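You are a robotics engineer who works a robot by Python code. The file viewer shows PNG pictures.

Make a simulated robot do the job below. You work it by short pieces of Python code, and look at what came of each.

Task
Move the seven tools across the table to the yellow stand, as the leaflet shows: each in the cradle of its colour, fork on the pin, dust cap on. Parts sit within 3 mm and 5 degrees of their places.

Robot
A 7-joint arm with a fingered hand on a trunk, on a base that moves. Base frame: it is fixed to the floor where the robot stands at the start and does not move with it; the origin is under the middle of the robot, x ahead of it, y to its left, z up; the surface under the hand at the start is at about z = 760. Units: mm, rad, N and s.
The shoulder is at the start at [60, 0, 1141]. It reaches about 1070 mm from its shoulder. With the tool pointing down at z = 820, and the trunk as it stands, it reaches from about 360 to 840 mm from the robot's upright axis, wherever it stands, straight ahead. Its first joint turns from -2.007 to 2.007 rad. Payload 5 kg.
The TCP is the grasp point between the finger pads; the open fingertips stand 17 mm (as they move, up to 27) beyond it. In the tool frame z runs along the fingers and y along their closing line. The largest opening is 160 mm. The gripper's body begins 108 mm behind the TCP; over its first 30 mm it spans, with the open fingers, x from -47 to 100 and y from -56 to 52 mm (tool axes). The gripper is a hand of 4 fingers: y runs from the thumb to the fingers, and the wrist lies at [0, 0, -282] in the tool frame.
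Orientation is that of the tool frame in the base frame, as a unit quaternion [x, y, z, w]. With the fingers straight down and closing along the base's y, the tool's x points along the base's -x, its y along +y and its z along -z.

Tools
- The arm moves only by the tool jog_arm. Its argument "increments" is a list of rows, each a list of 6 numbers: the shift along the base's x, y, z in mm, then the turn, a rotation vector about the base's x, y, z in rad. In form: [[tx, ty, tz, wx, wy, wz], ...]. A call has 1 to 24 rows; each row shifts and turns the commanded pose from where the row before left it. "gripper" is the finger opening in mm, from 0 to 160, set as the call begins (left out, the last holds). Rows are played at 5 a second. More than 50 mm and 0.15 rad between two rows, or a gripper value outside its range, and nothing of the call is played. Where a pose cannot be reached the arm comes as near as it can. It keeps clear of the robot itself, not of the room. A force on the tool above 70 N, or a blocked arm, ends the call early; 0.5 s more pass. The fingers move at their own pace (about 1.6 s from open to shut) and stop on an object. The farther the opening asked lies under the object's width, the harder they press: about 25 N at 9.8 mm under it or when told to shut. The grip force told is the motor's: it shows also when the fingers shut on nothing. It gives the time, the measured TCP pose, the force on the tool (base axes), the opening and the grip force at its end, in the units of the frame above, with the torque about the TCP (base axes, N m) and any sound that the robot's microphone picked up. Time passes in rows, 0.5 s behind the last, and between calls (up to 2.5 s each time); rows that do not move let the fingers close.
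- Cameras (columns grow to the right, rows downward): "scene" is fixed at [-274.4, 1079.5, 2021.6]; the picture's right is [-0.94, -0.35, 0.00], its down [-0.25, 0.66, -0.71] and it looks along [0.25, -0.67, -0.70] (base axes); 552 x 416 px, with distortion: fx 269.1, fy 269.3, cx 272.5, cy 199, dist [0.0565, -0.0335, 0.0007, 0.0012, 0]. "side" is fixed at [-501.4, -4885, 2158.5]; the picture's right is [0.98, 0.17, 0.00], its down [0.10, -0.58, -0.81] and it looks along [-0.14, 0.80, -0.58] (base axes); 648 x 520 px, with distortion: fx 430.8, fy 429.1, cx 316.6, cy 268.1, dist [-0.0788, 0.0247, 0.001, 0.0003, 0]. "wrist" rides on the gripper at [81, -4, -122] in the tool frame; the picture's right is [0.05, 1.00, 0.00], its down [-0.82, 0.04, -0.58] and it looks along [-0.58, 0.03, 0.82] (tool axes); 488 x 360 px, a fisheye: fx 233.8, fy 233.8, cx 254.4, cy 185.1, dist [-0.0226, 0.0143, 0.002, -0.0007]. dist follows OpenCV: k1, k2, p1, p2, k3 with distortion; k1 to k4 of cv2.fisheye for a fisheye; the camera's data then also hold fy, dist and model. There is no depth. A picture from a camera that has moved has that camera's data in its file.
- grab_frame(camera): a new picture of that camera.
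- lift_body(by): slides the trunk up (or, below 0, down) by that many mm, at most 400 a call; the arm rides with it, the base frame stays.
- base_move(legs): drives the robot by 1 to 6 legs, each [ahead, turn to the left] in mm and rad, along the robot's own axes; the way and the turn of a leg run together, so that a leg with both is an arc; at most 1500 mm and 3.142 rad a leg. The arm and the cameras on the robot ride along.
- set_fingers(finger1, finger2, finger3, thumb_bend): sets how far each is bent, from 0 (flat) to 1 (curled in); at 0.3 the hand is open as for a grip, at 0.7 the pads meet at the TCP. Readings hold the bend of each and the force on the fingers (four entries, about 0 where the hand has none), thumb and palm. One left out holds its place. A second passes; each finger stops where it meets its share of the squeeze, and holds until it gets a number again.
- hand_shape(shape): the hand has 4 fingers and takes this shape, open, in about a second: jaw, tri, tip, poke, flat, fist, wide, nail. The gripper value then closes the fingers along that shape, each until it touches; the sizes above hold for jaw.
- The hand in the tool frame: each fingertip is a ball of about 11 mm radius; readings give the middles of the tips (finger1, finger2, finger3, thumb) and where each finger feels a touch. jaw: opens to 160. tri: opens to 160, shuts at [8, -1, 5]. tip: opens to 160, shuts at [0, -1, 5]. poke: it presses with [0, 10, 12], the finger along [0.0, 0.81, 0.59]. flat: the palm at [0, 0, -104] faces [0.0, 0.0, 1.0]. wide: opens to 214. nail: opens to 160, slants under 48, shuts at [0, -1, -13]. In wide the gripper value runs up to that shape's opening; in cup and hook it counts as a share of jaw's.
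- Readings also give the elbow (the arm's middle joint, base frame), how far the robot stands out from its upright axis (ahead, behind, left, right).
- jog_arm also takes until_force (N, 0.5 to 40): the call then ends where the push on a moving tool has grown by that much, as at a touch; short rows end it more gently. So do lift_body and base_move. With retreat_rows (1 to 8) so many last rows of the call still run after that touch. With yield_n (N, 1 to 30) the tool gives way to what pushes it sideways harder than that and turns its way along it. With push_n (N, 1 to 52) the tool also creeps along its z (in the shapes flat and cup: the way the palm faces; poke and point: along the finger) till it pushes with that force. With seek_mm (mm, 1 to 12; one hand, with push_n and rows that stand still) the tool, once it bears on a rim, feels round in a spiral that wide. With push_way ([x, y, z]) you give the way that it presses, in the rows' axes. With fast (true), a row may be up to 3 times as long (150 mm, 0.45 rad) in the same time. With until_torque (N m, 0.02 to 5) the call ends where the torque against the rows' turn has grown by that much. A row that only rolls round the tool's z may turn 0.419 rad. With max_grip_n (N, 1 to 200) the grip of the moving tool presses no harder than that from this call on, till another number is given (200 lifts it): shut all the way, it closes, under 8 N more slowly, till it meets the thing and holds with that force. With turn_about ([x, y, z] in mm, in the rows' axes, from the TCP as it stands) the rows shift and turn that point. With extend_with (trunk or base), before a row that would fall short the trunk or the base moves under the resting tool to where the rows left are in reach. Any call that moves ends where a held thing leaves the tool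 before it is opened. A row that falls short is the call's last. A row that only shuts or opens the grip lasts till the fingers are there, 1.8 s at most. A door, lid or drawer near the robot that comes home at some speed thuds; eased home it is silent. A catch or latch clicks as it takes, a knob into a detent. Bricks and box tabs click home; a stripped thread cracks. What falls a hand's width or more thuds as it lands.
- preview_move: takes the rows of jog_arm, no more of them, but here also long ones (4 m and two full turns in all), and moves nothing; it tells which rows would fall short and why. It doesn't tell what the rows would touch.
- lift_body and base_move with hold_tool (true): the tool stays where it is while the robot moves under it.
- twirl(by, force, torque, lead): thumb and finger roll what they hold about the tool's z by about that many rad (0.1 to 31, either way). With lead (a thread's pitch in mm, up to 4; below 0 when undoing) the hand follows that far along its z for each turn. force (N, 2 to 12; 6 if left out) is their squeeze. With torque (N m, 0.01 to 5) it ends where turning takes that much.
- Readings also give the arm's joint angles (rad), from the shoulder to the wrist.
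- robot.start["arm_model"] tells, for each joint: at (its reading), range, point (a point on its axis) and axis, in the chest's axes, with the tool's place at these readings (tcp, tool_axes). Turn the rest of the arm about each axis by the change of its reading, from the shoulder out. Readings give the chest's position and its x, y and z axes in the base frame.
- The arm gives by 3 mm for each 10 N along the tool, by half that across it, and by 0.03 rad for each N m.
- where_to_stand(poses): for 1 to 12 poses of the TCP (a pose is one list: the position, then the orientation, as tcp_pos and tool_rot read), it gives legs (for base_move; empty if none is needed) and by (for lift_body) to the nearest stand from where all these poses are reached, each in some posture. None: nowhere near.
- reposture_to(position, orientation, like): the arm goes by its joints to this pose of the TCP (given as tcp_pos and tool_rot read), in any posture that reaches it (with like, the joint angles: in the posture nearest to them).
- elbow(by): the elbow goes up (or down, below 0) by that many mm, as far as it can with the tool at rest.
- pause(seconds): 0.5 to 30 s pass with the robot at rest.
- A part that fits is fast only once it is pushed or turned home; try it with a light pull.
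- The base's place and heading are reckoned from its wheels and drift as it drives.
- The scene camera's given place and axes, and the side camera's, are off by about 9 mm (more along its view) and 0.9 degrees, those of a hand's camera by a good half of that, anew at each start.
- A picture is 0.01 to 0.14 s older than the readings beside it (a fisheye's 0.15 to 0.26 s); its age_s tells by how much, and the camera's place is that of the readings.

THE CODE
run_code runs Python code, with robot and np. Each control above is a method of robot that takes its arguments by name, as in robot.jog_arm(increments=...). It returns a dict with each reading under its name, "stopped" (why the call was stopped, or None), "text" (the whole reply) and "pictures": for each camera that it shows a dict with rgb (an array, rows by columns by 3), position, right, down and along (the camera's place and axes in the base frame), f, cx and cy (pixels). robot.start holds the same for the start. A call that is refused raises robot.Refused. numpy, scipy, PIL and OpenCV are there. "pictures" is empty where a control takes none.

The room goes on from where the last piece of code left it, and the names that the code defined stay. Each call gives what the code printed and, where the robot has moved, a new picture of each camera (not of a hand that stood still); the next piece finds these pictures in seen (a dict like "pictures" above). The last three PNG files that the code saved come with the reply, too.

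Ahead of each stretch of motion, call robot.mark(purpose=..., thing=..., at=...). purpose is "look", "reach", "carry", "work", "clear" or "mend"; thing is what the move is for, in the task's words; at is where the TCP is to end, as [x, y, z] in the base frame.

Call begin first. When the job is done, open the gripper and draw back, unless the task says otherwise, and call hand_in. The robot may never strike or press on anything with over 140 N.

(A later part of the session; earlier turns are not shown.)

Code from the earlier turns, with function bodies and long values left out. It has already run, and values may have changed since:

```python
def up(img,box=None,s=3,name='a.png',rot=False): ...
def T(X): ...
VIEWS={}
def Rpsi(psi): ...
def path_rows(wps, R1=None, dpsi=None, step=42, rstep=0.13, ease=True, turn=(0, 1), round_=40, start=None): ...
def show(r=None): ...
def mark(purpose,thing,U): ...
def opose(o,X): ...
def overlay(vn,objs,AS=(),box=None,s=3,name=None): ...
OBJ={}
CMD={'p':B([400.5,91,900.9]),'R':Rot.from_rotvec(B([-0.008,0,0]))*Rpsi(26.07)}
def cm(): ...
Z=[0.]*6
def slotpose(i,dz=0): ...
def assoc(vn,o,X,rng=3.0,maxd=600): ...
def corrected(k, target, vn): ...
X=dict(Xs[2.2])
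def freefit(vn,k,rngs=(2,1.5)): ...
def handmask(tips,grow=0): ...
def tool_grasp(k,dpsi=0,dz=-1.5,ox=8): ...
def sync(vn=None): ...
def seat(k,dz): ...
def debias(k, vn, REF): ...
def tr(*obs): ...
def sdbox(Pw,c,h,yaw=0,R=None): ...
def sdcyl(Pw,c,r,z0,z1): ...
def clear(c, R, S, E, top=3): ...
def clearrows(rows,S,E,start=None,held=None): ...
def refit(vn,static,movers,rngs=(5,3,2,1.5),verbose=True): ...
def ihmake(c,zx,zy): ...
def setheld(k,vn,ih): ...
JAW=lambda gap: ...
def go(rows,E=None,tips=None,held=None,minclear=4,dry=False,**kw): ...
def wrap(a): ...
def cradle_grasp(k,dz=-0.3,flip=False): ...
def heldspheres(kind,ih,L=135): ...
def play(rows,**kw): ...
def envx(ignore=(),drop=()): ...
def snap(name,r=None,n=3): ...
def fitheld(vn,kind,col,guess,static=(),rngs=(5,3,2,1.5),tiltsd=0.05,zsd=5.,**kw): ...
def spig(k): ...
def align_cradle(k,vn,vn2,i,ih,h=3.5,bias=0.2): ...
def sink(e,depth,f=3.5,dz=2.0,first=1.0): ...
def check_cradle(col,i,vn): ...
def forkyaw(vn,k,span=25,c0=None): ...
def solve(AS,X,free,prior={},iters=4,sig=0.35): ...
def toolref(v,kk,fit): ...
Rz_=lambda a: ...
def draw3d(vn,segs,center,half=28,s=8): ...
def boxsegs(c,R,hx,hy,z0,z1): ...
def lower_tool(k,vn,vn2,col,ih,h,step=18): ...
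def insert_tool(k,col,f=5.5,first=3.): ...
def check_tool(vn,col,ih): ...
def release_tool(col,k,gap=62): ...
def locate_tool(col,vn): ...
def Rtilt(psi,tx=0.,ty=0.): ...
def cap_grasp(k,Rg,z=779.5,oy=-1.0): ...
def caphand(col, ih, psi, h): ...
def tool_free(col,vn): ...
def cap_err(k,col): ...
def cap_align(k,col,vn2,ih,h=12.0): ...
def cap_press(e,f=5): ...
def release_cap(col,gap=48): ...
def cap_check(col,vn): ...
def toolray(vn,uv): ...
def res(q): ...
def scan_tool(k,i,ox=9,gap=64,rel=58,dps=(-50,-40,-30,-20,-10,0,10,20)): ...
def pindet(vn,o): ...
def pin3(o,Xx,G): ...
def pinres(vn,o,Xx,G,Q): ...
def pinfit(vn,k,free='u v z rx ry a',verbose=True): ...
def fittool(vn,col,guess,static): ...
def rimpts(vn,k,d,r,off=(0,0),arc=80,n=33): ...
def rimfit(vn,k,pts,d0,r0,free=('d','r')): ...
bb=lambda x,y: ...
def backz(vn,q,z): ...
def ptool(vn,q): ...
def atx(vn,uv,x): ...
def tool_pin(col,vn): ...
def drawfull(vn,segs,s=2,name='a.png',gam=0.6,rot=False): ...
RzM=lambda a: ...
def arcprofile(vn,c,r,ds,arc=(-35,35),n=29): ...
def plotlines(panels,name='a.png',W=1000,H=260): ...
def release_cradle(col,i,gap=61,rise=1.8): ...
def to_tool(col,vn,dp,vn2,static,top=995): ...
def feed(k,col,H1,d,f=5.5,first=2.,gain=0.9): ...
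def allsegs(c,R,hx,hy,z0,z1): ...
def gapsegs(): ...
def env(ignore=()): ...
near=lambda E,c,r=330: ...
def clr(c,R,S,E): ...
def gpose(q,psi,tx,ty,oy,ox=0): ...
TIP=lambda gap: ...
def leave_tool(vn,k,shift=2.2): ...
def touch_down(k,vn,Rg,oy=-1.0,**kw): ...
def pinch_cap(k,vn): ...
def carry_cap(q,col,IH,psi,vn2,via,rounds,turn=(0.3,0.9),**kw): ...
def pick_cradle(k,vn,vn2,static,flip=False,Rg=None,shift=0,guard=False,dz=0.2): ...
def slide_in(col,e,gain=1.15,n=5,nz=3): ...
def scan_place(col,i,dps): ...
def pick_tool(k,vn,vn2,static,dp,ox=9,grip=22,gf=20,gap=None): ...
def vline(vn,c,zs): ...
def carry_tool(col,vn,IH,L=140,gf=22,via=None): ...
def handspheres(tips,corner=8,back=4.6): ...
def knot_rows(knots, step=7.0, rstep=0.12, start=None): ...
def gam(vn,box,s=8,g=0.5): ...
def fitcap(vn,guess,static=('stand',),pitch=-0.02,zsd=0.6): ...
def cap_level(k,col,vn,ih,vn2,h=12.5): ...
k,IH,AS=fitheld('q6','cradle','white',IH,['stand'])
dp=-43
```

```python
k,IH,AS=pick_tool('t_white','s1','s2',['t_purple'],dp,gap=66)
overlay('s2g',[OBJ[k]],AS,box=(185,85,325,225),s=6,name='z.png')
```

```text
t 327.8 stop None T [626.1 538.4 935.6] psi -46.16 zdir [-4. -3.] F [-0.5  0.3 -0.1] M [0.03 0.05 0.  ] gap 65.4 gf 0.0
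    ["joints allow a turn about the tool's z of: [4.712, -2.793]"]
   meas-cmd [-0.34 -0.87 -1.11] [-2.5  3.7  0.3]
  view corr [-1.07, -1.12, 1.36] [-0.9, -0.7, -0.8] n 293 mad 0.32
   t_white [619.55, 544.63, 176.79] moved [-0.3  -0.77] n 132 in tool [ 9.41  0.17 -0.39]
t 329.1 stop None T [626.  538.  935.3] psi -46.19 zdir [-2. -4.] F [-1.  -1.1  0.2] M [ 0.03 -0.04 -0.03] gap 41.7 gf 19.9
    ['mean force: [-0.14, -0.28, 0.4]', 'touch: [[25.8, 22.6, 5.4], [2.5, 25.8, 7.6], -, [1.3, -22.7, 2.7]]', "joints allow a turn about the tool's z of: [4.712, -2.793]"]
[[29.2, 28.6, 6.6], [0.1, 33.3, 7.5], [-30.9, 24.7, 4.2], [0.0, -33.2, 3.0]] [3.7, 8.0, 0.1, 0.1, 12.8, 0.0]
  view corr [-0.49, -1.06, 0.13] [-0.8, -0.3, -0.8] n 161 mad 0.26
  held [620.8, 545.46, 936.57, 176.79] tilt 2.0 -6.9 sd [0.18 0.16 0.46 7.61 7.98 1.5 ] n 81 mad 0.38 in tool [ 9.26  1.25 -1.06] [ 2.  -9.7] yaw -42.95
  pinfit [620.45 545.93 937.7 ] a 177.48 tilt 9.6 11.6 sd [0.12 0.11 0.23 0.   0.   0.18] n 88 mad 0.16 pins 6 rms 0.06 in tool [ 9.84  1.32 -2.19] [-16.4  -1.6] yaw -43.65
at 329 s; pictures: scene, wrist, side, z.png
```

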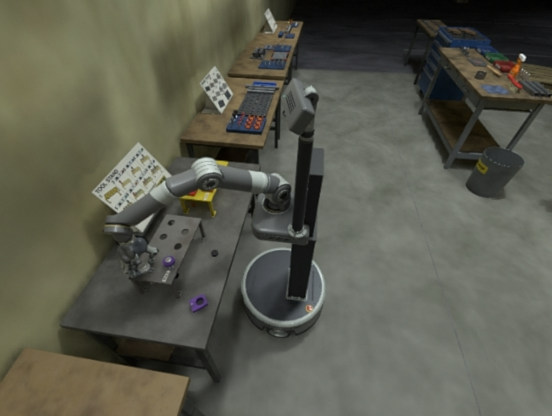

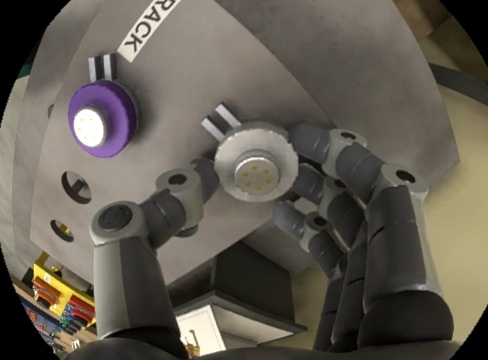

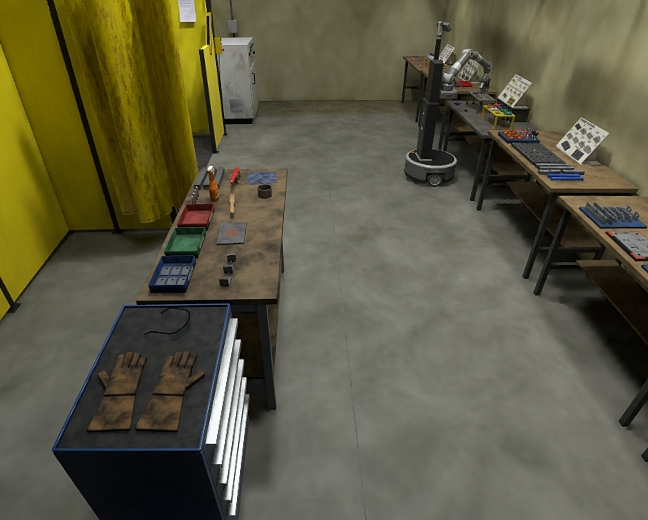

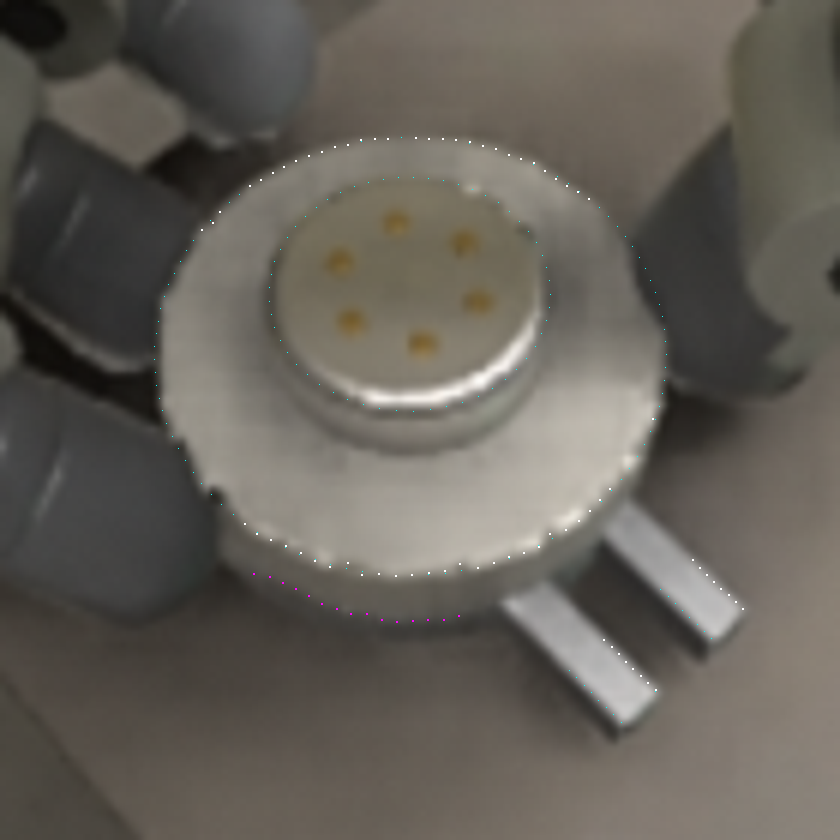

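```python
r=carry_tool('white','s2g',IH,L=157)
snap('s3'); k,ih,AS=fittool('s3','white',IH,['stand']); c,R=opose(OBJ[k],X); print(c-seat('s_white',20)[0], wrap(X[k+'.a']-X['s_white.a']))
up(VIEWS['s3']['rgb'],(210,55,300,145),10,'b.png',True)
```

```text
[ 537.78 -144.12 1089.  ] -43.027330011076586
clear after the lift (16.0, 'rack', 'held', 0) 24
plan 24 rows; every row is in reach ; clear (99,)
t 334.2 stop None T [ 537.9 -143.8 1086.9] psi -43.19 zdir [12. -6.] F [-0.4  0.8 -4.2] M [-0.06 -0.04 -0.03] gap 38.9 gf 22.2
    ['mean force: [-0.05, 0.31, -4.82]', 'touch: [[26.2, 21.9, 5.8], [1.5, 26.8, 7.7], -, [2.0, -21.1, 3.8]]', "joints allow a turn about the tool's z of: [6.283, -1.222]"]
   meas-cmd [ 0.14  0.28 -2.1 ] [ 6.  -1.6 -2.7]
[[29.2, 28.6, 6.6], [-0.5, 34.3, 6.7], [-29.9, 19.3, 3.9], [0.2, -31.5, 2.3]] [7.1, 10.5, 0.0, 0.0, 16.4, 0.0]
  view corr [-0.51, -0.78, -0.66] [-0.4, 1.2, -0.1] n 113 mad 0.09
  held [532.92, -135.36, 1085.22, -179.8] tilt -67.6 27.0 sd [ 0.17  0.12  0.31  6.34 12.3   1.5 ] n 82 mad 0.39 in tool [8.6  2.42 0.77] [12.3 69.9] yaw -43.34
  pinfit [ 532.17 -134.49 1087.61] a -178.95 tilt -19.5 11.8 sd [0.14 0.12 0.26 0.01 0.01 0.28] n 70 mad 0.21 pins 6 rms 0.07 in tool [ 9.71  2.54 -1.63] [-9.6 24.6] yaw -44.23
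[  0.71   1.92 150.59] 0.42778697229641693
at 334 s; pictures: scene, wrist, side, b.png
```

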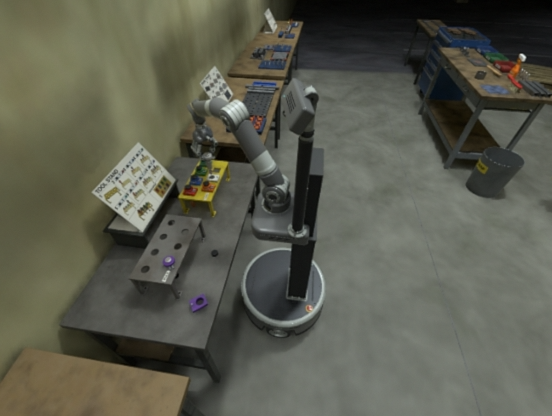

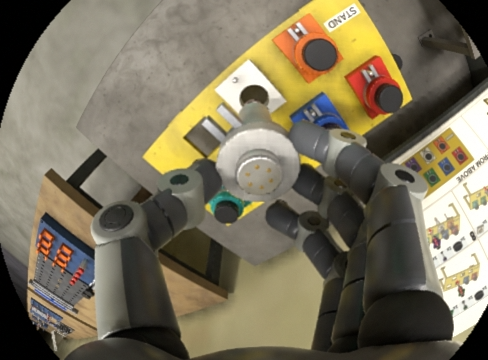

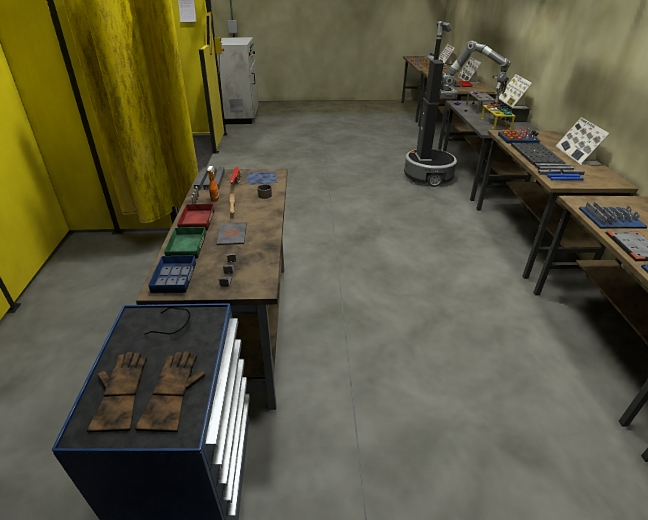

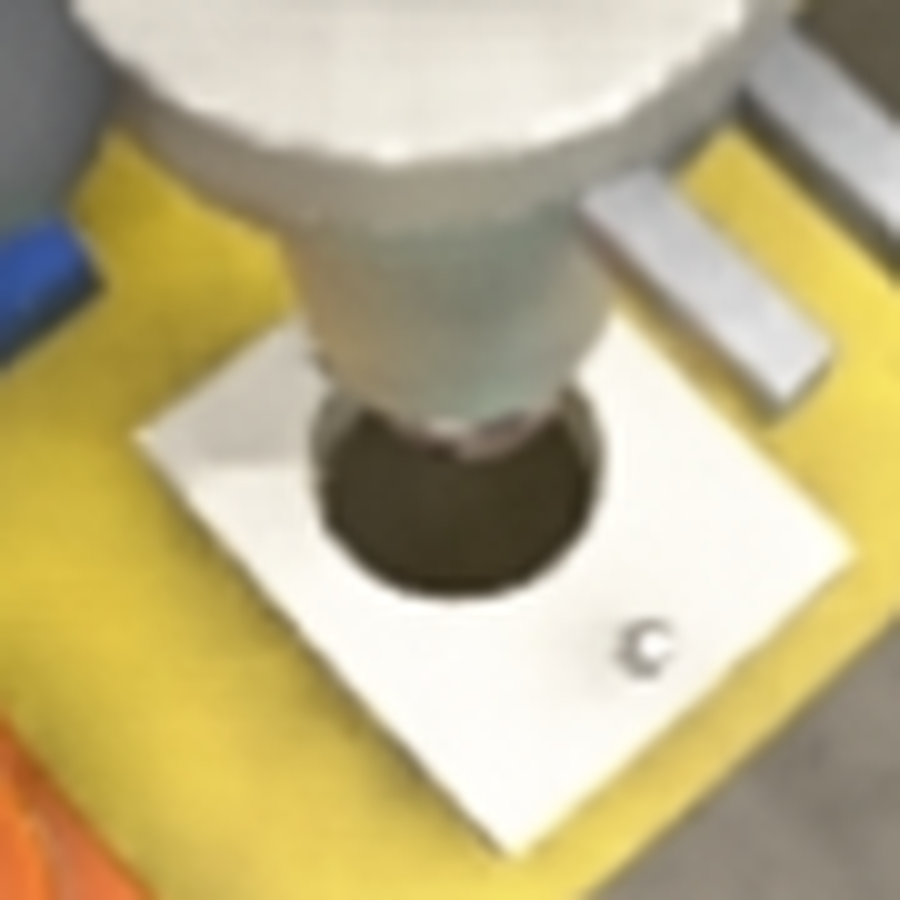

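```python
bot=[bb(*q) for q in[(308,325),(335,375),(385,410),(450,424),(515,410),(565,380),(600,330)]]
print(rimfit('s3',k,bot,105,14,('d','r','y')))
def lower_guard(k,vn,vn2,col,ih,h,first=8,step=9):
    sync(vn); tp,tR=corrected(k,seat('s_'+col,20+h),vn); dz=T(CMD['p'])[2]-tp[2]
    rows=path_rows([tp+[0,0,dz-first]],tR,start=cm(),step=4,ease=False); n=int(np.ceil((dz-first)/step)); rows+=[[0,0,-float((dz-first)/n),0,0,0]]*n+[Z]
    r=play(rows,until_force=5.5);show();print(r['finger forces'])
    return check_tool(vn2,col,ih)
k,ih,e=lower_guard(k,'s3','s4','white',ih,48)
```

```text
({'d': np.float64(96.13), 'r': np.float64(14.99), 'y': np.float64(0.06)}, np.float64(0.17))
t 338.9 stop None T [ 538.2 -144.9  986.9] psi -43.66 zdir [25. 18.] F [-0.5  0.1 -4.6] M [-0.03 -0.05 -0.02] gap 38.9 gf 21.8
    ['touch: [[26.4, 22.0, 6.2], [1.9, 26.0, 6.4], -, [2.3, -22.0, 3.5]]', "joints allow a turn about the tool's z of: [6.283, -1.745]"]
[7.1, 11.4, 0.0, 0.0, 17.4, 0.0]
  view corr [-0.33, -0.34, -0.3] [-2.1, 0.2, -1.8] n 109 mad 0.11
  held [532.6, -136.44, 985.56, -179.52] tilt -46.7 -10.9 sd [ 0.26  0.18  0.46  9.78 21.63  1.5 ] n 66 mad 0.39 in tool [8.74 2.39 0.41] [32.4 51.7] yaw -44.18
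  pinfit [ 531.93 -136.    987.28] a -179.75 tilt -6.1 -15.1 sd [0.18 0.14 0.29 0.01 0.01 0.43] n 58 mad 0.20 pins 6 rms 0.09 in tool [ 9.51  2.29 -1.32] [ 7.4 19.5] yaw -43.94
  error [ 0.47  0.41 50.26] yaw -0.37
at 339 s; pictures: scene, wrist, side, z.png
```

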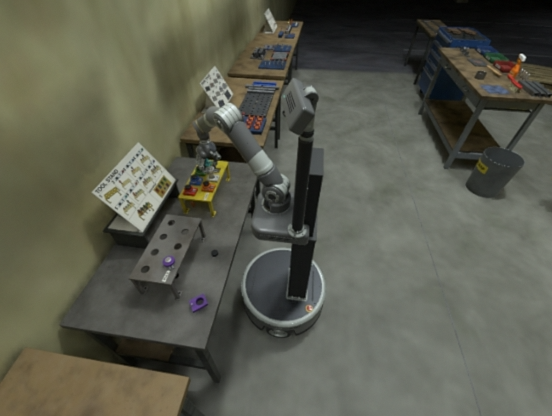

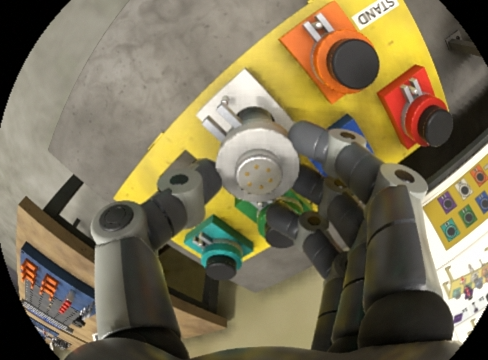

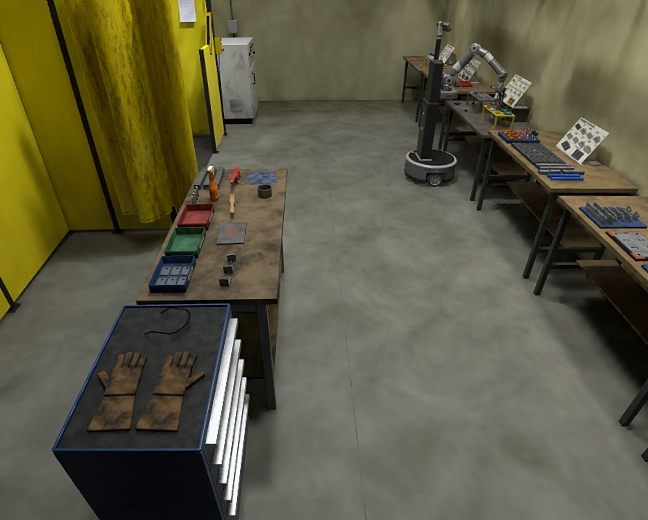

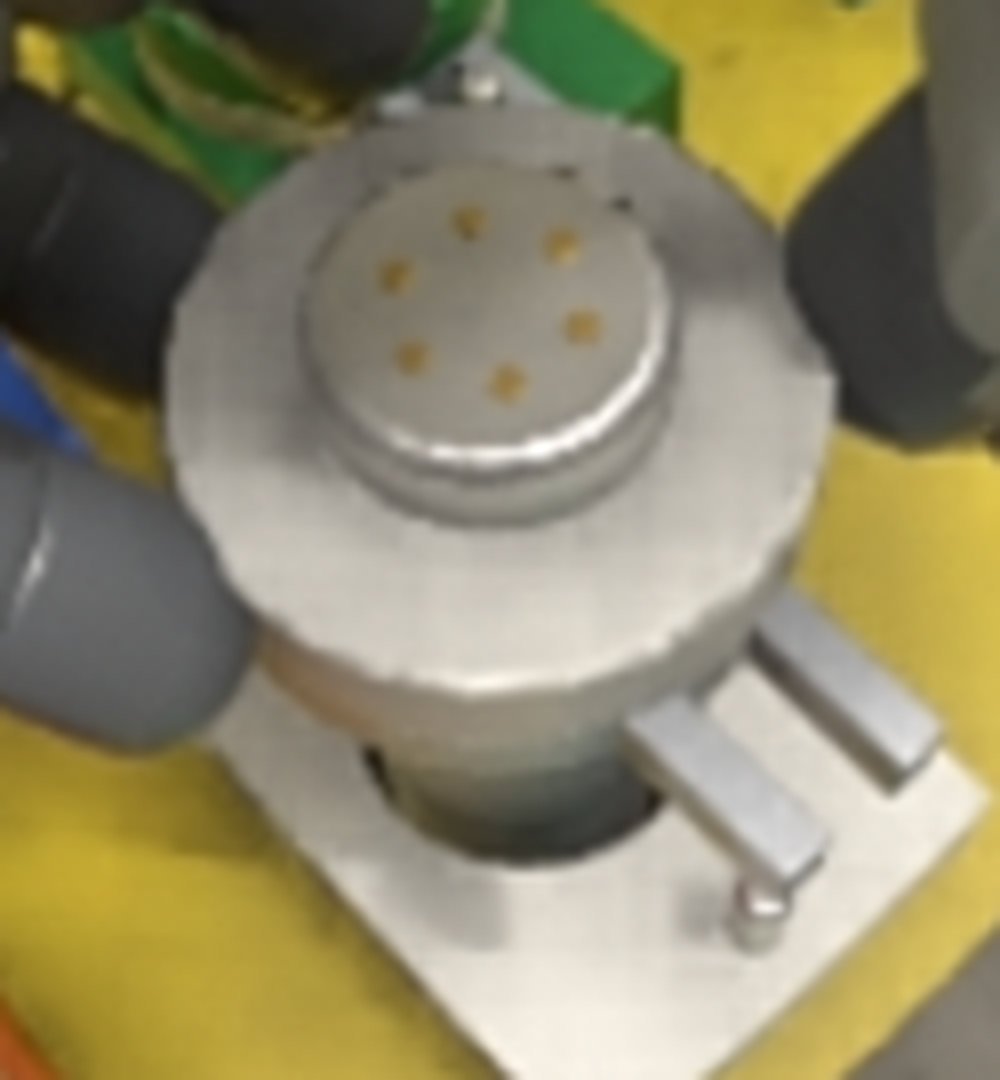

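```python
X[k+'.ry']=-0.008; X[k+'.rx']=-0.005
r=insert_tool(k,'white')
k,ih,e=check_tool('s5','white',ih)
```

```text
t 341.6 stop None T [ 537.9 -146.9  935.3] psi -43.30 zdir [25. 14.] F [ 0.7 -0.6  0.5] M [-0.06  0.03  0.02] gap 38.9 gf 21.9
    ['touch: [[27.4, 22.1, 6.7], [1.6, 26.5, 6.9], -, [1.4, -22.1, 3.8]]', "joints allow a turn about the tool's z of: [6.283, -1.745]"]
[7.4, 11.2, 0.0, 0.0, 18.4, 0.0]
  view corr [-1.67, -0.47, -0.02] [-0.9, 0.8, -1.1] n 77 mad 0.22
  held [530.98, -137.96, 934.58, -179.26] tilt -26.2 -3.3 sd [ 0.21  0.13  0.35  8.5  16.15  1.5 ] n 73 mad 0.35 in tool [8.42 2.34 0.6 ] [11.8 40.7] yaw -43.90
  pinfit [ 530.03 -137.05  937.09] a -178.75 tilt 11.3 7.0 sd [0.16 0.12 0.25 0.01 0.01 0.34] n 63 mad 0.21 pins 6 rms 0.06 in tool [ 9.71  2.41 -1.91] [-21.3  20.4] yaw -44.39
  error [-1.43 -0.64  0.06] yaw 0.63
at 342 s; pictures: scene, wrist, side, z.png
```

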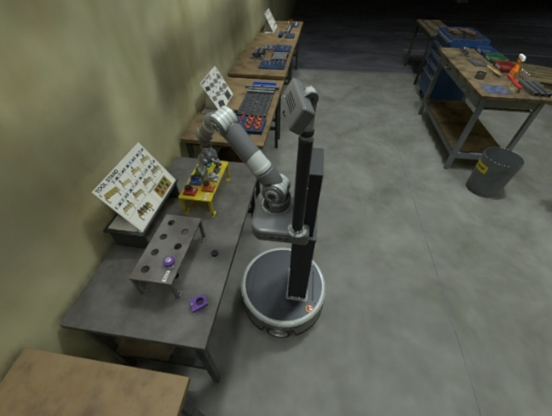

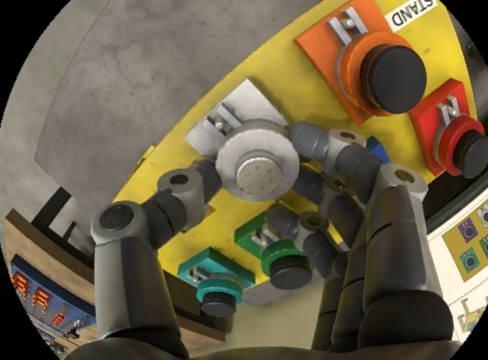

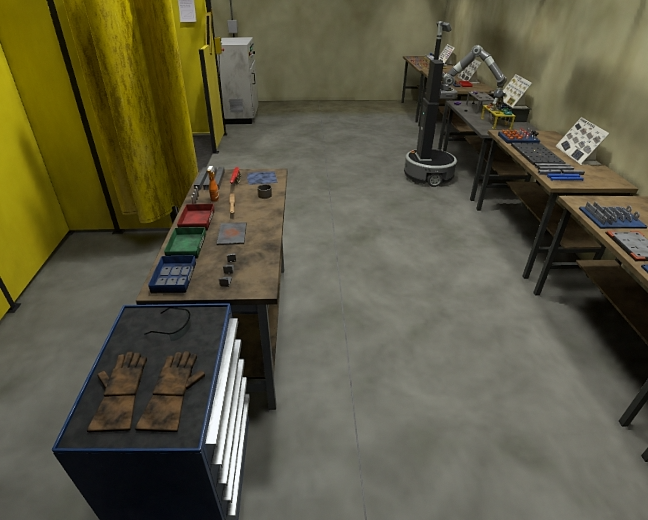

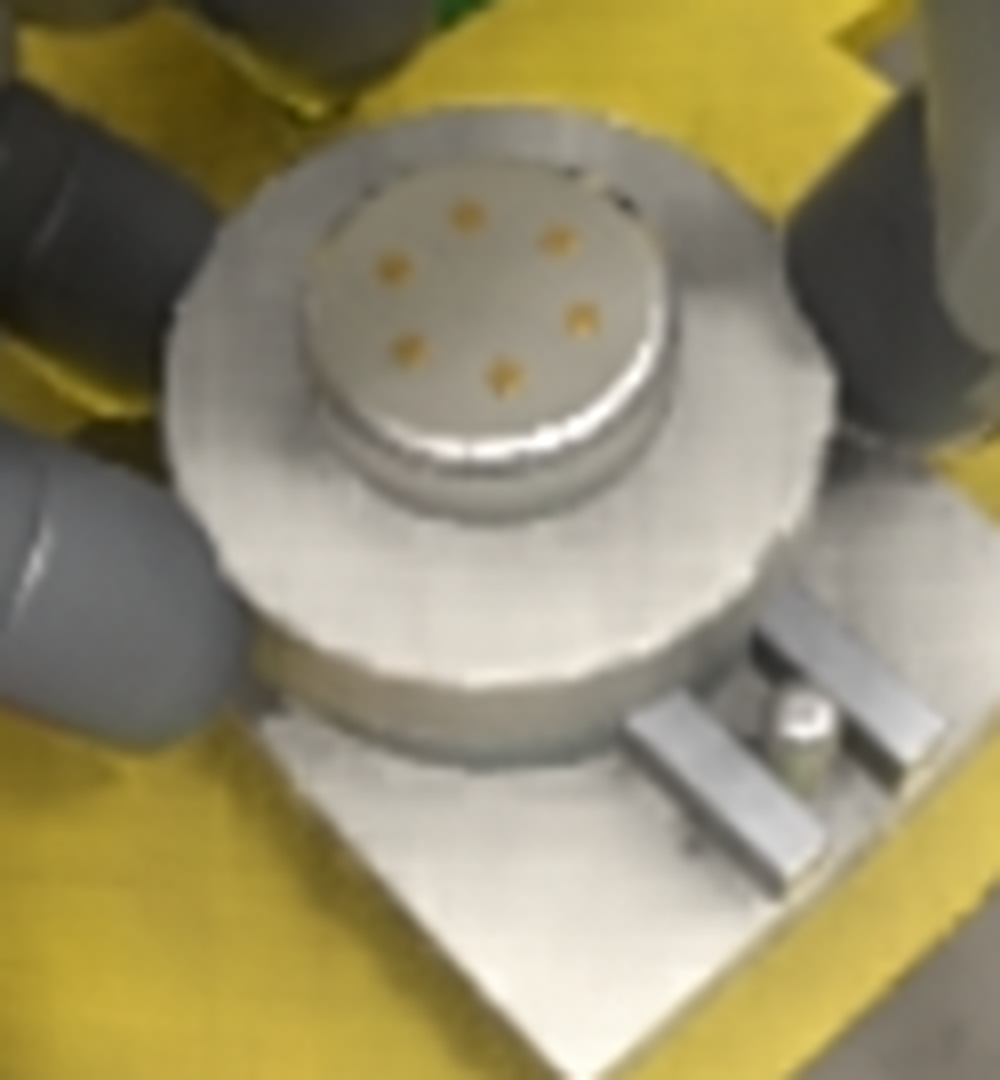

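```python
release_tool('white',k,gap=62); tool_pin('white','s6')
up_,st=leave_tool('s6','st_white'); g1=T(st[0]); Rg=Rtilt(-43,-0.01); g=cap_grasp('p0',Rg); h=g+[0,0,24]
print(g,clear(g,Rg,handspheres(JAW(62)),env(['p0']),2))
rows=up_+path_rows([[g1[0]-3,g1[1]+5,993],[h[0]-3,h[1]-70,985],[h[0]-6,h[1]-3,860],h],Rg,start=st,turn=(0.1,0.8),round_=[15,80,40],step=47)+[Z,Z]
cl=clearrows(rows[3:],handspheres(JAW(62)),env(['p0']),start=st); print(cl); assert cl[0]>10
mark('reach','dust cap',g)
r=go(rows)
snap('u1'); AS=refit('u1',[],['p0'])
```

```text
t 343.1 stop None T [ 536.4 -147.5  934.6] psi -43.30 zdir [23. 15.] F [0.2 0.1 0.7] M [0.02 0.04 0.  ] gap 62.4 gf 0.1
    ['mean force: [0.1, -0.4, 0.5]', "joints allow a turn about the tool's z of: [6.283, -1.745]"]
None
  pinfit [ 530.95 -137.58  935.63] a -179.10 tilt 0 0 sd [0.09 0.08 0.17 0.14] n 119 mad 0.29 pins 6 rms 0.14 in tool [ 8.64  2.24 -1.74] [-8.1 24.4] yaw -44.12
  seated tool [-0.51 -1.17 -1.39] yaw 0.28
[387.66 318.92 779.51] [(18.6, 'rack', 'body'), (81.1, 'rl1', 'body')]
(12.8, 'rack', 'f3', 13)
plan 20 rows; every row is in reach ; clear (99,)
t 347.3 stop None T [388.2 319.2 803.9] psi -42.97 zdir [ 7. 10.] F [-0.3 -0.6  0.8] M [-0.03  0.04  0.02] gap 61.5 gf 0.0
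    ['mean force: [-0.22, -0.13, 0.0]', "joints allow a turn about the tool's z of: [4.887, -3.491]"]
   meas-cmd [0.57 0.28 0.39] [ 2.4 -0.5  0.6]
  view corr [0.0, 0.0, 0.82] [-0.5, -0.4, -0.0] n 85 mad 0.18
   p0 [387.58, 318.21, 0.0] moved [ 0.57 -0.01] n 85 in tool [ 0.05 -1.84 28.53]
at 347 s; pictures: scene, wrist, side
```

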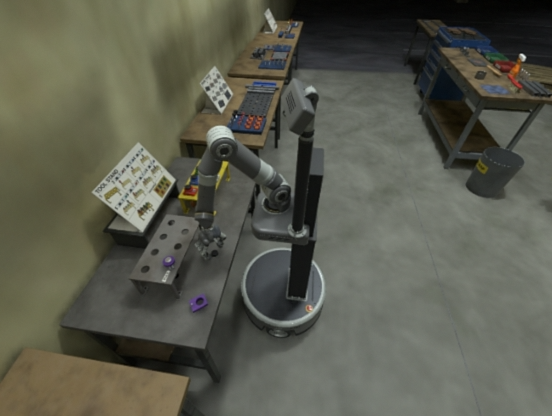

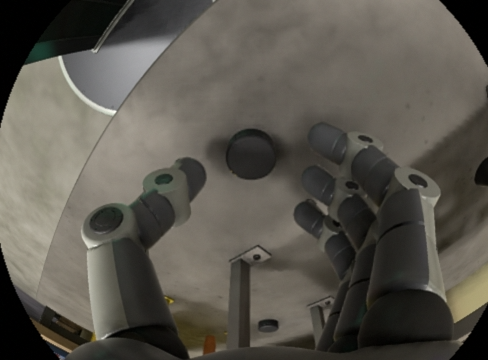

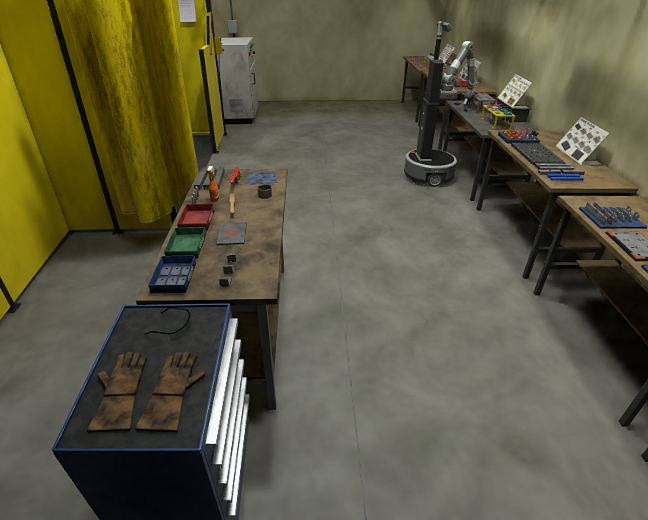

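```python
r=touch_down('p0','u1',Rg,gripper=54)
IH=pinch_cap('p0','u2')
```

```text
t 349.8 stop stopped in row 10: the force on the tool changed by as much as was asked; the commanded pose now lies on the row's line, as far along as the tool got T [388.  317.4 778.1] psi -43.44 zdir [6. 8.] F [0.4 0.2 0.7] M [-0.04  0.03  0.01] gap 54.2 gf 0.1
    ['touch: [-, -, -, [-1.0, -43.8, 18.2]]', "joints allow a turn about the tool's z of: [4.887, -3.665]", "stopped in row 10: the force on the tool changed by as much as was asked; the commanded pose now lies on the row's line, as far along as the tool got"]
[0.0, 0.0, 0.1, 0.0, 0.8, 0.1] [None, None, None, [-1.0, -43.8, 18.2]]
  view corr [-0.0, -0.0, -0.77] [0.1, 0.1, 0.0] n 76 mad 0.16
   p0 [386.67, 320.22, 0.0] moved [-0.91  2.  ] n 76 in tool [ 0.96 -1.25  3.07]
t 351.1 stop None T [388.  317.4 778.3] psi -43.44 zdir [ 7. 10.] F [-1.2 -0.4  0.2] M [0.01 0.02 0.01] gap 31.7 gf 9.1
    ['mean force: [0.13, -0.24, 0.91]', 'touch: [-, [0.9, 19.9, 6.4], -, [0.1, -17.1, 4.9]]', "joints allow a turn about the tool's z of: [4.887, -3.665]"]
[[30.0, 22.4, 5.3], [0.2, 29.7, 7.4], [-29.6, 22.9, 6.2], [0.1, -27.1, 2.3]] [0.1, 4.7, 0.0, 0.1, 5.1, 0.0]
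  held [389.0, 322.79, 776.86, 136.68] tilt -16.6 66.7 sd [ 0.18  0.2   0.38 13.72 10.1 ] n 78 mad 0.28 in tool [0.98 2.28 2.21] [-35.7  68.8] yaw 0.12
at 351 s; pictures: scene, wrist, side, z.png
```

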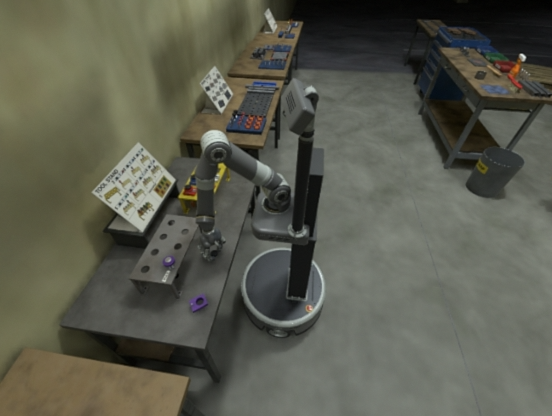

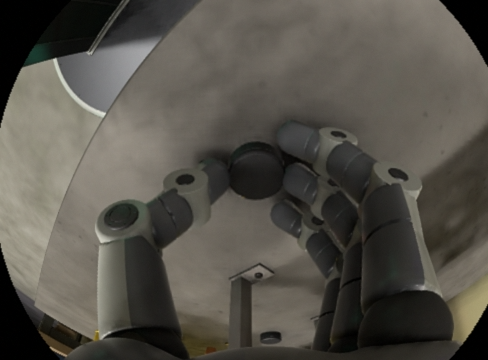

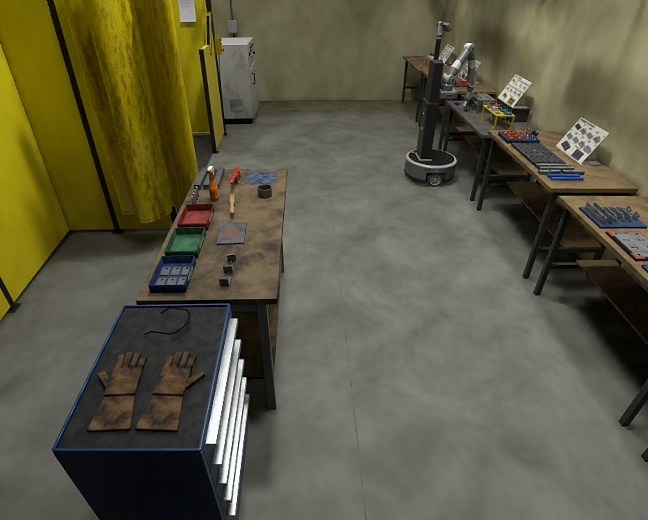

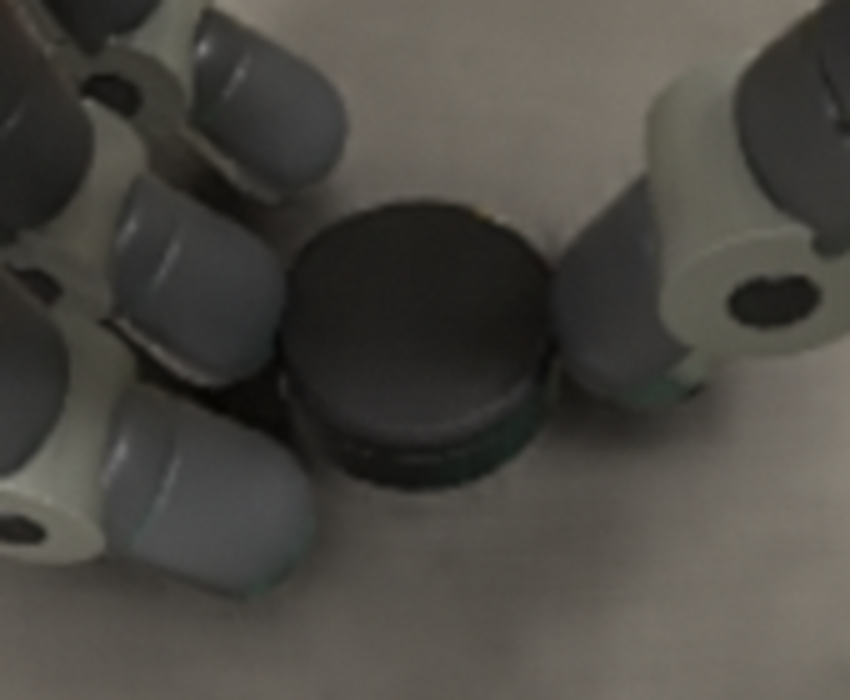

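```python
IH=ihmake([0.8,2.2,2.7],-0.02,0.065)
k,ih=carry_cap('p0','white',IH,-43,'u3',lambda g0:[[g0[0]-7,g0[1]-3,860],[g0[0]-3,g0[1]-70,993]],[30,70])
k,ih2,AS=fitheld('u3','cap','black',ih,['stand'],tiltsd=0.1,zsd=0.7,rngs=(2,1.5,1.5)); k,ih3,_=fitcap('u3',ih)
```

```text
[ 529.88 -139.83  970.2 ]
plan 19 rows; every row is in reach ; clear (9.0, 'st_white', 'held', 16)
t 355.1 stop None T [ 529.1 -142.4  971.6] psi -43.00 zdir [58. 31.] F [0.3 0.3 0.2] M [ 0.04 -0.02 -0.03] gap 29.0 gf 9.0
    ['mean force: [0.15, -0.36, -0.42]', 'touch: [-, [0.1, 21.0, 7.1], -, [0.0, -17.3, 4.7]]', "joints allow a turn about the tool's z of: [6.283, -1.745]"]
   meas-cmd [-0.74 -2.53  1.4 ] [-3.2  0.3  0.5]
[[30.1, 18.9, 5.3], [-0.3, 28.0, 6.6], [-30.0, 19.9, 5.5], [0.6, -26.7, 4.6]] [0.1, 5.9, 0.0, 0.0, 5.9, 0.1]
  view corr [-0.6, -0.06, -1.31] [-0.4, 1.3, -0.0] n 49 mad 0.08
  held [529.27, -137.91, 966.63, 137.05] tilt -18.5 -17.7 sd [ 0.22  0.18  0.37 11.75 12.88] n 70 mad 0.53 in tool [1.37 2.12 2.79] [ 5.6 62. ] yaw -0.02
[-1.43 -0.58 17.  ]
  view corr [-0.6, -0.06, -1.31] [-0.4, 1.3, -0.0] n 49 mad 0.08
  held [529.05, -137.89, 966.26, 137.05] tilt -36.7 -56.9 sd [ 0.21  0.18  0.4  12.49 10.74] n 68 mad 0.35 in tool [1.55 1.96 3.15] [46.7 48.5] yaw -0.13
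  view corr [-0.6, -0.06, -1.31] [-0.4, 1.3, -0.0] n 49 mad 0.08
  held [529.0, -137.85, 966.35, 137.05] tilt -35.1 -54.5 sd [ 0.23  0.19  0.43 12.19 10.74] n 69 mad 0.35 in tool [1.61 1.96 3.05] [43.8 49.1] yaw -0.13
  cap in tool [0.92 2.05 2.95] roll 49 sd [0.19 0.34 0.28 0.04] n [25, 21] mad 0.22 axis [-8. -8.]
at 355 s; pictures: scene, wrist, side, z.png
```

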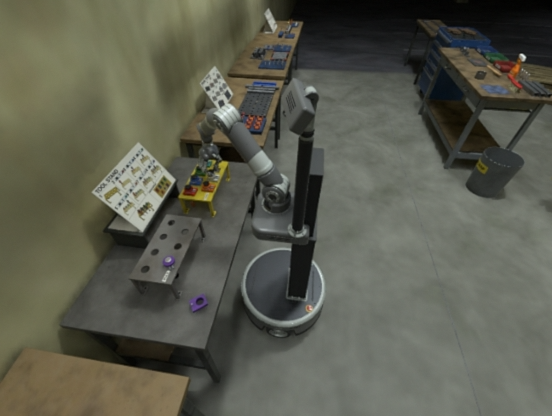

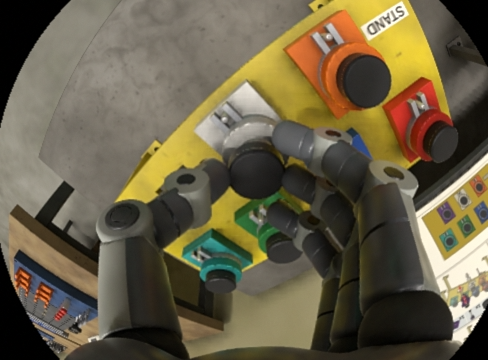

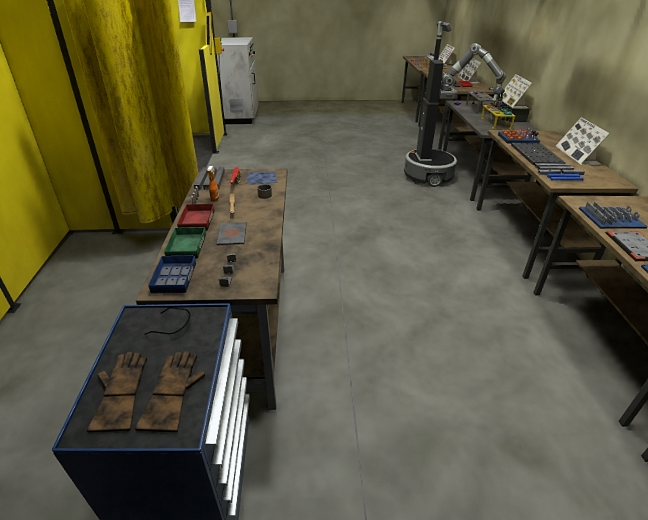

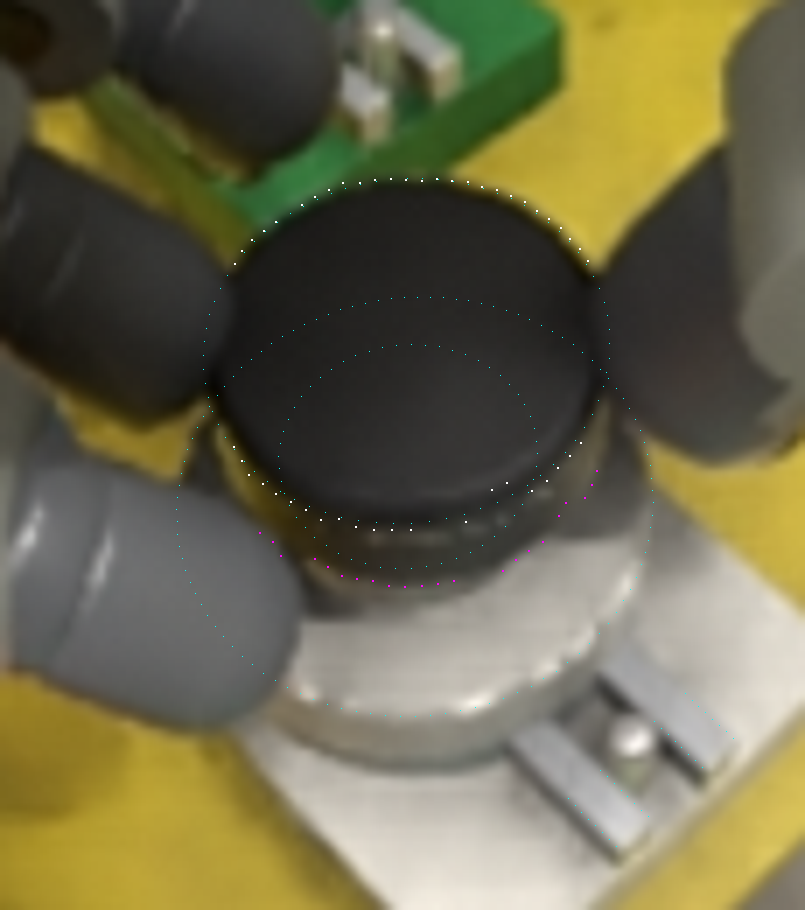

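```python
k,ih,e=cap_level(k,'white','u3',ihmake([1.2,2.0,3.0],-0.02,0.05),'u4')
```

```text
t 356.0 stop None T [ 530.5 -140.3  967.4] psi -42.89 zdir [51. 21.] F [ 0.  -0.3 -0.8] M [0.02 0.01 0.01] gap 29.0 gf 9.6
    ['mean force: [0.05, -0.35, -0.59]', 'touch: [-, [-0.1, 21.5, 6.6], -, [0.0, -17.4, 5.1]]', "joints allow a turn about the tool's z of: [6.283, -1.745]"]
  view corr [-0.74, 0.11, 0.26] [-0.4, 0.9, -0.0] n 45 mad 0.08
  held [530.02, -136.45, 963.28, 137.04] tilt -41.0 -44.4 sd [ 0.2   0.17  0.38 12.13 10.42] n 73 mad 0.38 in tool [1.82 1.93 2.78] [38.5 48. ] yaw -0.10
  view corr [-0.74, 0.11, 0.26] [-0.4, 0.9, -0.0] n 45 mad 0.08
  held [529.97, -136.4, 963.43, 137.04] tilt -39.0 -41.3 sd [ 0.21  0.18  0.41 12.12 10.67] n 72 mad 0.37 in tool [1.9  1.94 2.63] [34.9 48.7] yaw -0.10
  cap in tool [1.39 2.18 2.44] roll 58 sd [0.26 0.36 0.37 0.04] n [25, 24] mad 0.40 axis [5. 8.]
  error [-0.69  1.03 13.83] axis [-0.  2.]
at 356 s; pictures: scene, wrist, side, z.png
```

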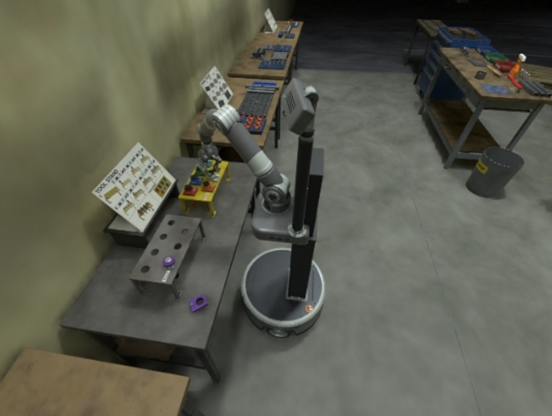

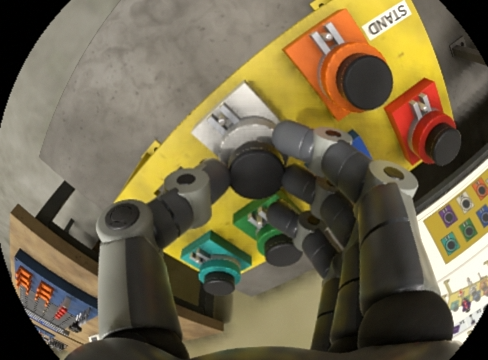

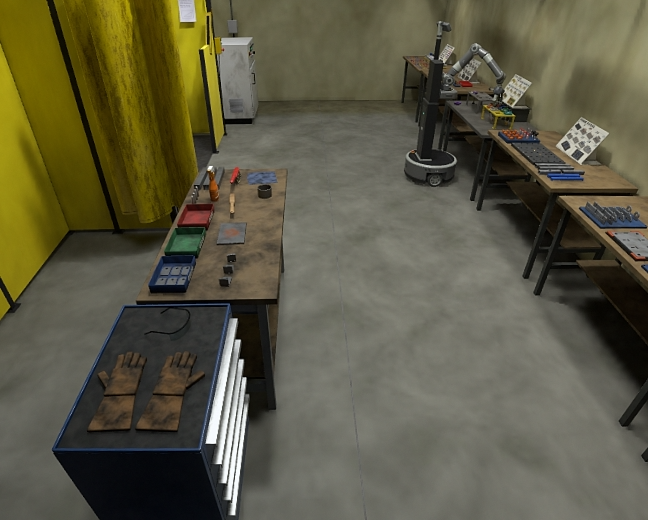

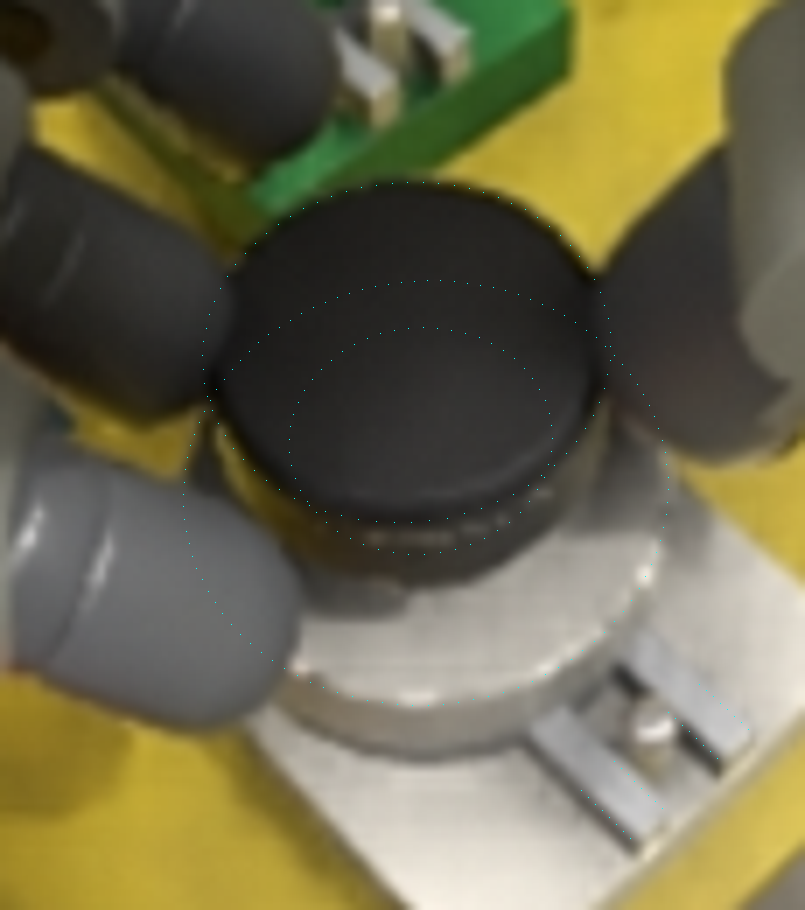

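```python
mark('work','dust cap',T(CMD['p'])-[0,0,13])
r=cap_press(e*[0.85,0.85,1]); print('HEARD' if 'heard' in r['text'] else 'no sound')
snap('u5'); k,ih,AS=fitheld('u5','cap','black',ih,['stand'],tiltsd=0.02,zsd=0.7,rngs=(2,1.5,1.5)); print(cap_err(k,'white'))
```

```text
t 358.0 stop stopped in row 8: the force on the tool changed by as much as was asked; the commanded pose now lies on the row's line, as far along as the tool got T [ 532.2 -139.7  955.8] psi -42.89 zdir [51. 21.] F [-1.5 -0.2  3. ] M [-0.02  0.02 -0.02] gap 29.3 gf 8.8
    ['touch: [-, [-0.4, 19.8, 6.9], -, [0.6, -17.0, 5.2]]', "joints allow a turn about the tool's z of: [6.283, -1.745]", 'heard: snap', "stopped in row 8: the force on the tool changed by as much as was asked; the commanded pose now lies on the row's line, as far along as the tool got"]
[[30.1, 18.9, 5.3], [-0.3, 28.0, 6.6], [-30.0, 19.9, 5.5], [-0.1, -27.0, 2.8]] [0.0, 6.8, 0.0, 0.0, 8.0, 0.0]
HEARD
  view corr [-0.15, -0.54, -0.54] [-0.4, 0.1, -0.1] n 39 mad 0.09
  held [531.44, -137.57, 951.15, 136.98] tilt -25.8 -23.5 sd [ 0.17  0.16  0.34 10.63  8.65] n 74 mad 0.29 in tool [1.3  1.77 2.97] [13.5 51.7] yaw -0.04
[ 0.82 -0.35  1.52]
at 358 s; pictures: scene, wrist, side
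```

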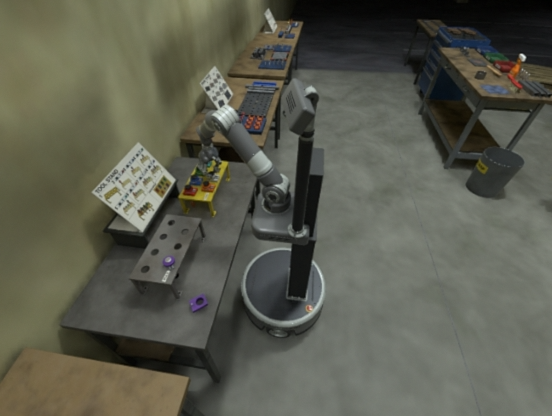

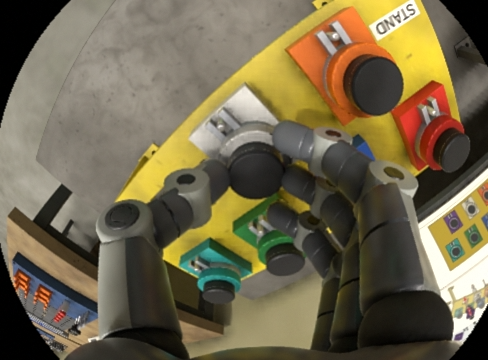

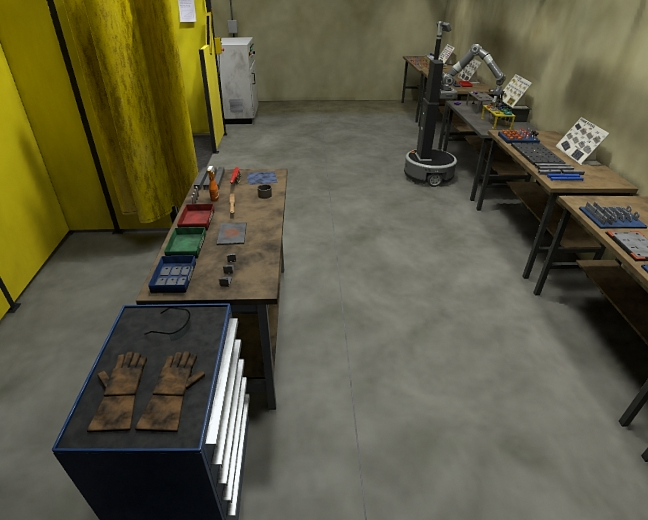

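```python
release_cap('white')
snap('u6'); cap_check('white','u6')
sync('u6'); g0=T(CMD['p']); g,psi=cradle_grasp('c_purple',dz=0.2); Rg=Rpsi(psi); h=g+[-2,0,42]
print(g,psi,clear(g,Rg,handspheres(JAW(78)),env(['c_purple']),2))
up_=[[0,0,7,0,0,0],[0,0,17,0,0,0]]; st=(CMD['p']+[0,0,24],CMD['R'])
rows=up_+path_rows([[g0[0]-3,g0[1]+6,996],[440,250,996],[h[0]-2,h[1]-40,965],h],Rg,start=st,turn=(0.05,0.85),round_=[12,100,70],step=49)+[Z,Z]
c1=clearrows(rows[:2],handspheres(JAW(78)),env(['st_white'])); c2=clearrows(rows[2:],handspheres(JAW(78)),env(),start=st); print(c1,c2,len(rows)); assert c1[0]>3 and c2[0]>12
mark('reach','purple cradle',g)
r=go(rows[:24] if len(rows)==25 else rows,gripper=78)
snap('v1'); AS=refit('v1',[],['c_purple'])
```

```text
t 359.5 stop None T [ 532.9 -140.   952.1] psi -42.89 zdir [51. 21.] F [-0.5  0.1 -0.5] M [0.   0.05 0.  ] gap 49.1 gf 0.0
    ['mean force: [-0.73, -0.33, 1.19]', "joints allow a turn about the tool's z of: [6.283, -1.745]"]
None
  cap white [ 530.54 -136.93  951.69] off the tool [-0.4   0.65 16.05] n 94 mad 0.45
[369.79 600.79 786.3 ] -139.78547612239396 [(21.9, 'rl3', 'f1'), (32.5, 'rack', 'body')]
(11.6, 'st_orange', 'f1', 0) (23.8, 'st_orange', 'f1', 0) 23
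plan 23 rows; every row is in reach ; clear (99,)
t 364.5 stop None T [367.4 601.9 829.3] psi -139.65 zdir [ 0. -2.] F [ 0.5 -0.3  0.3] M [-0.   -0.01 -0.03] gap 76.6 gf 0.0
    ['mean force: [-0.28, -0.01, -0.08]', "joints allow a turn about the tool's z of: [2.443, -5.236]"]
   meas-cmd [-0.4   1.15  1.  ] [-1.9 -0.5  2.3]
  view corr [-0.0, 0.0, 0.13] [-0.7, -1.6, 0.0] n 279 mad 0.41
   c_purple [363.16, 597.63, 39.85] moved [-0.83  0.83] n 279 in tool [-7.5   0.57 42.68]
at 364 s; pictures: scene, wrist, side
```

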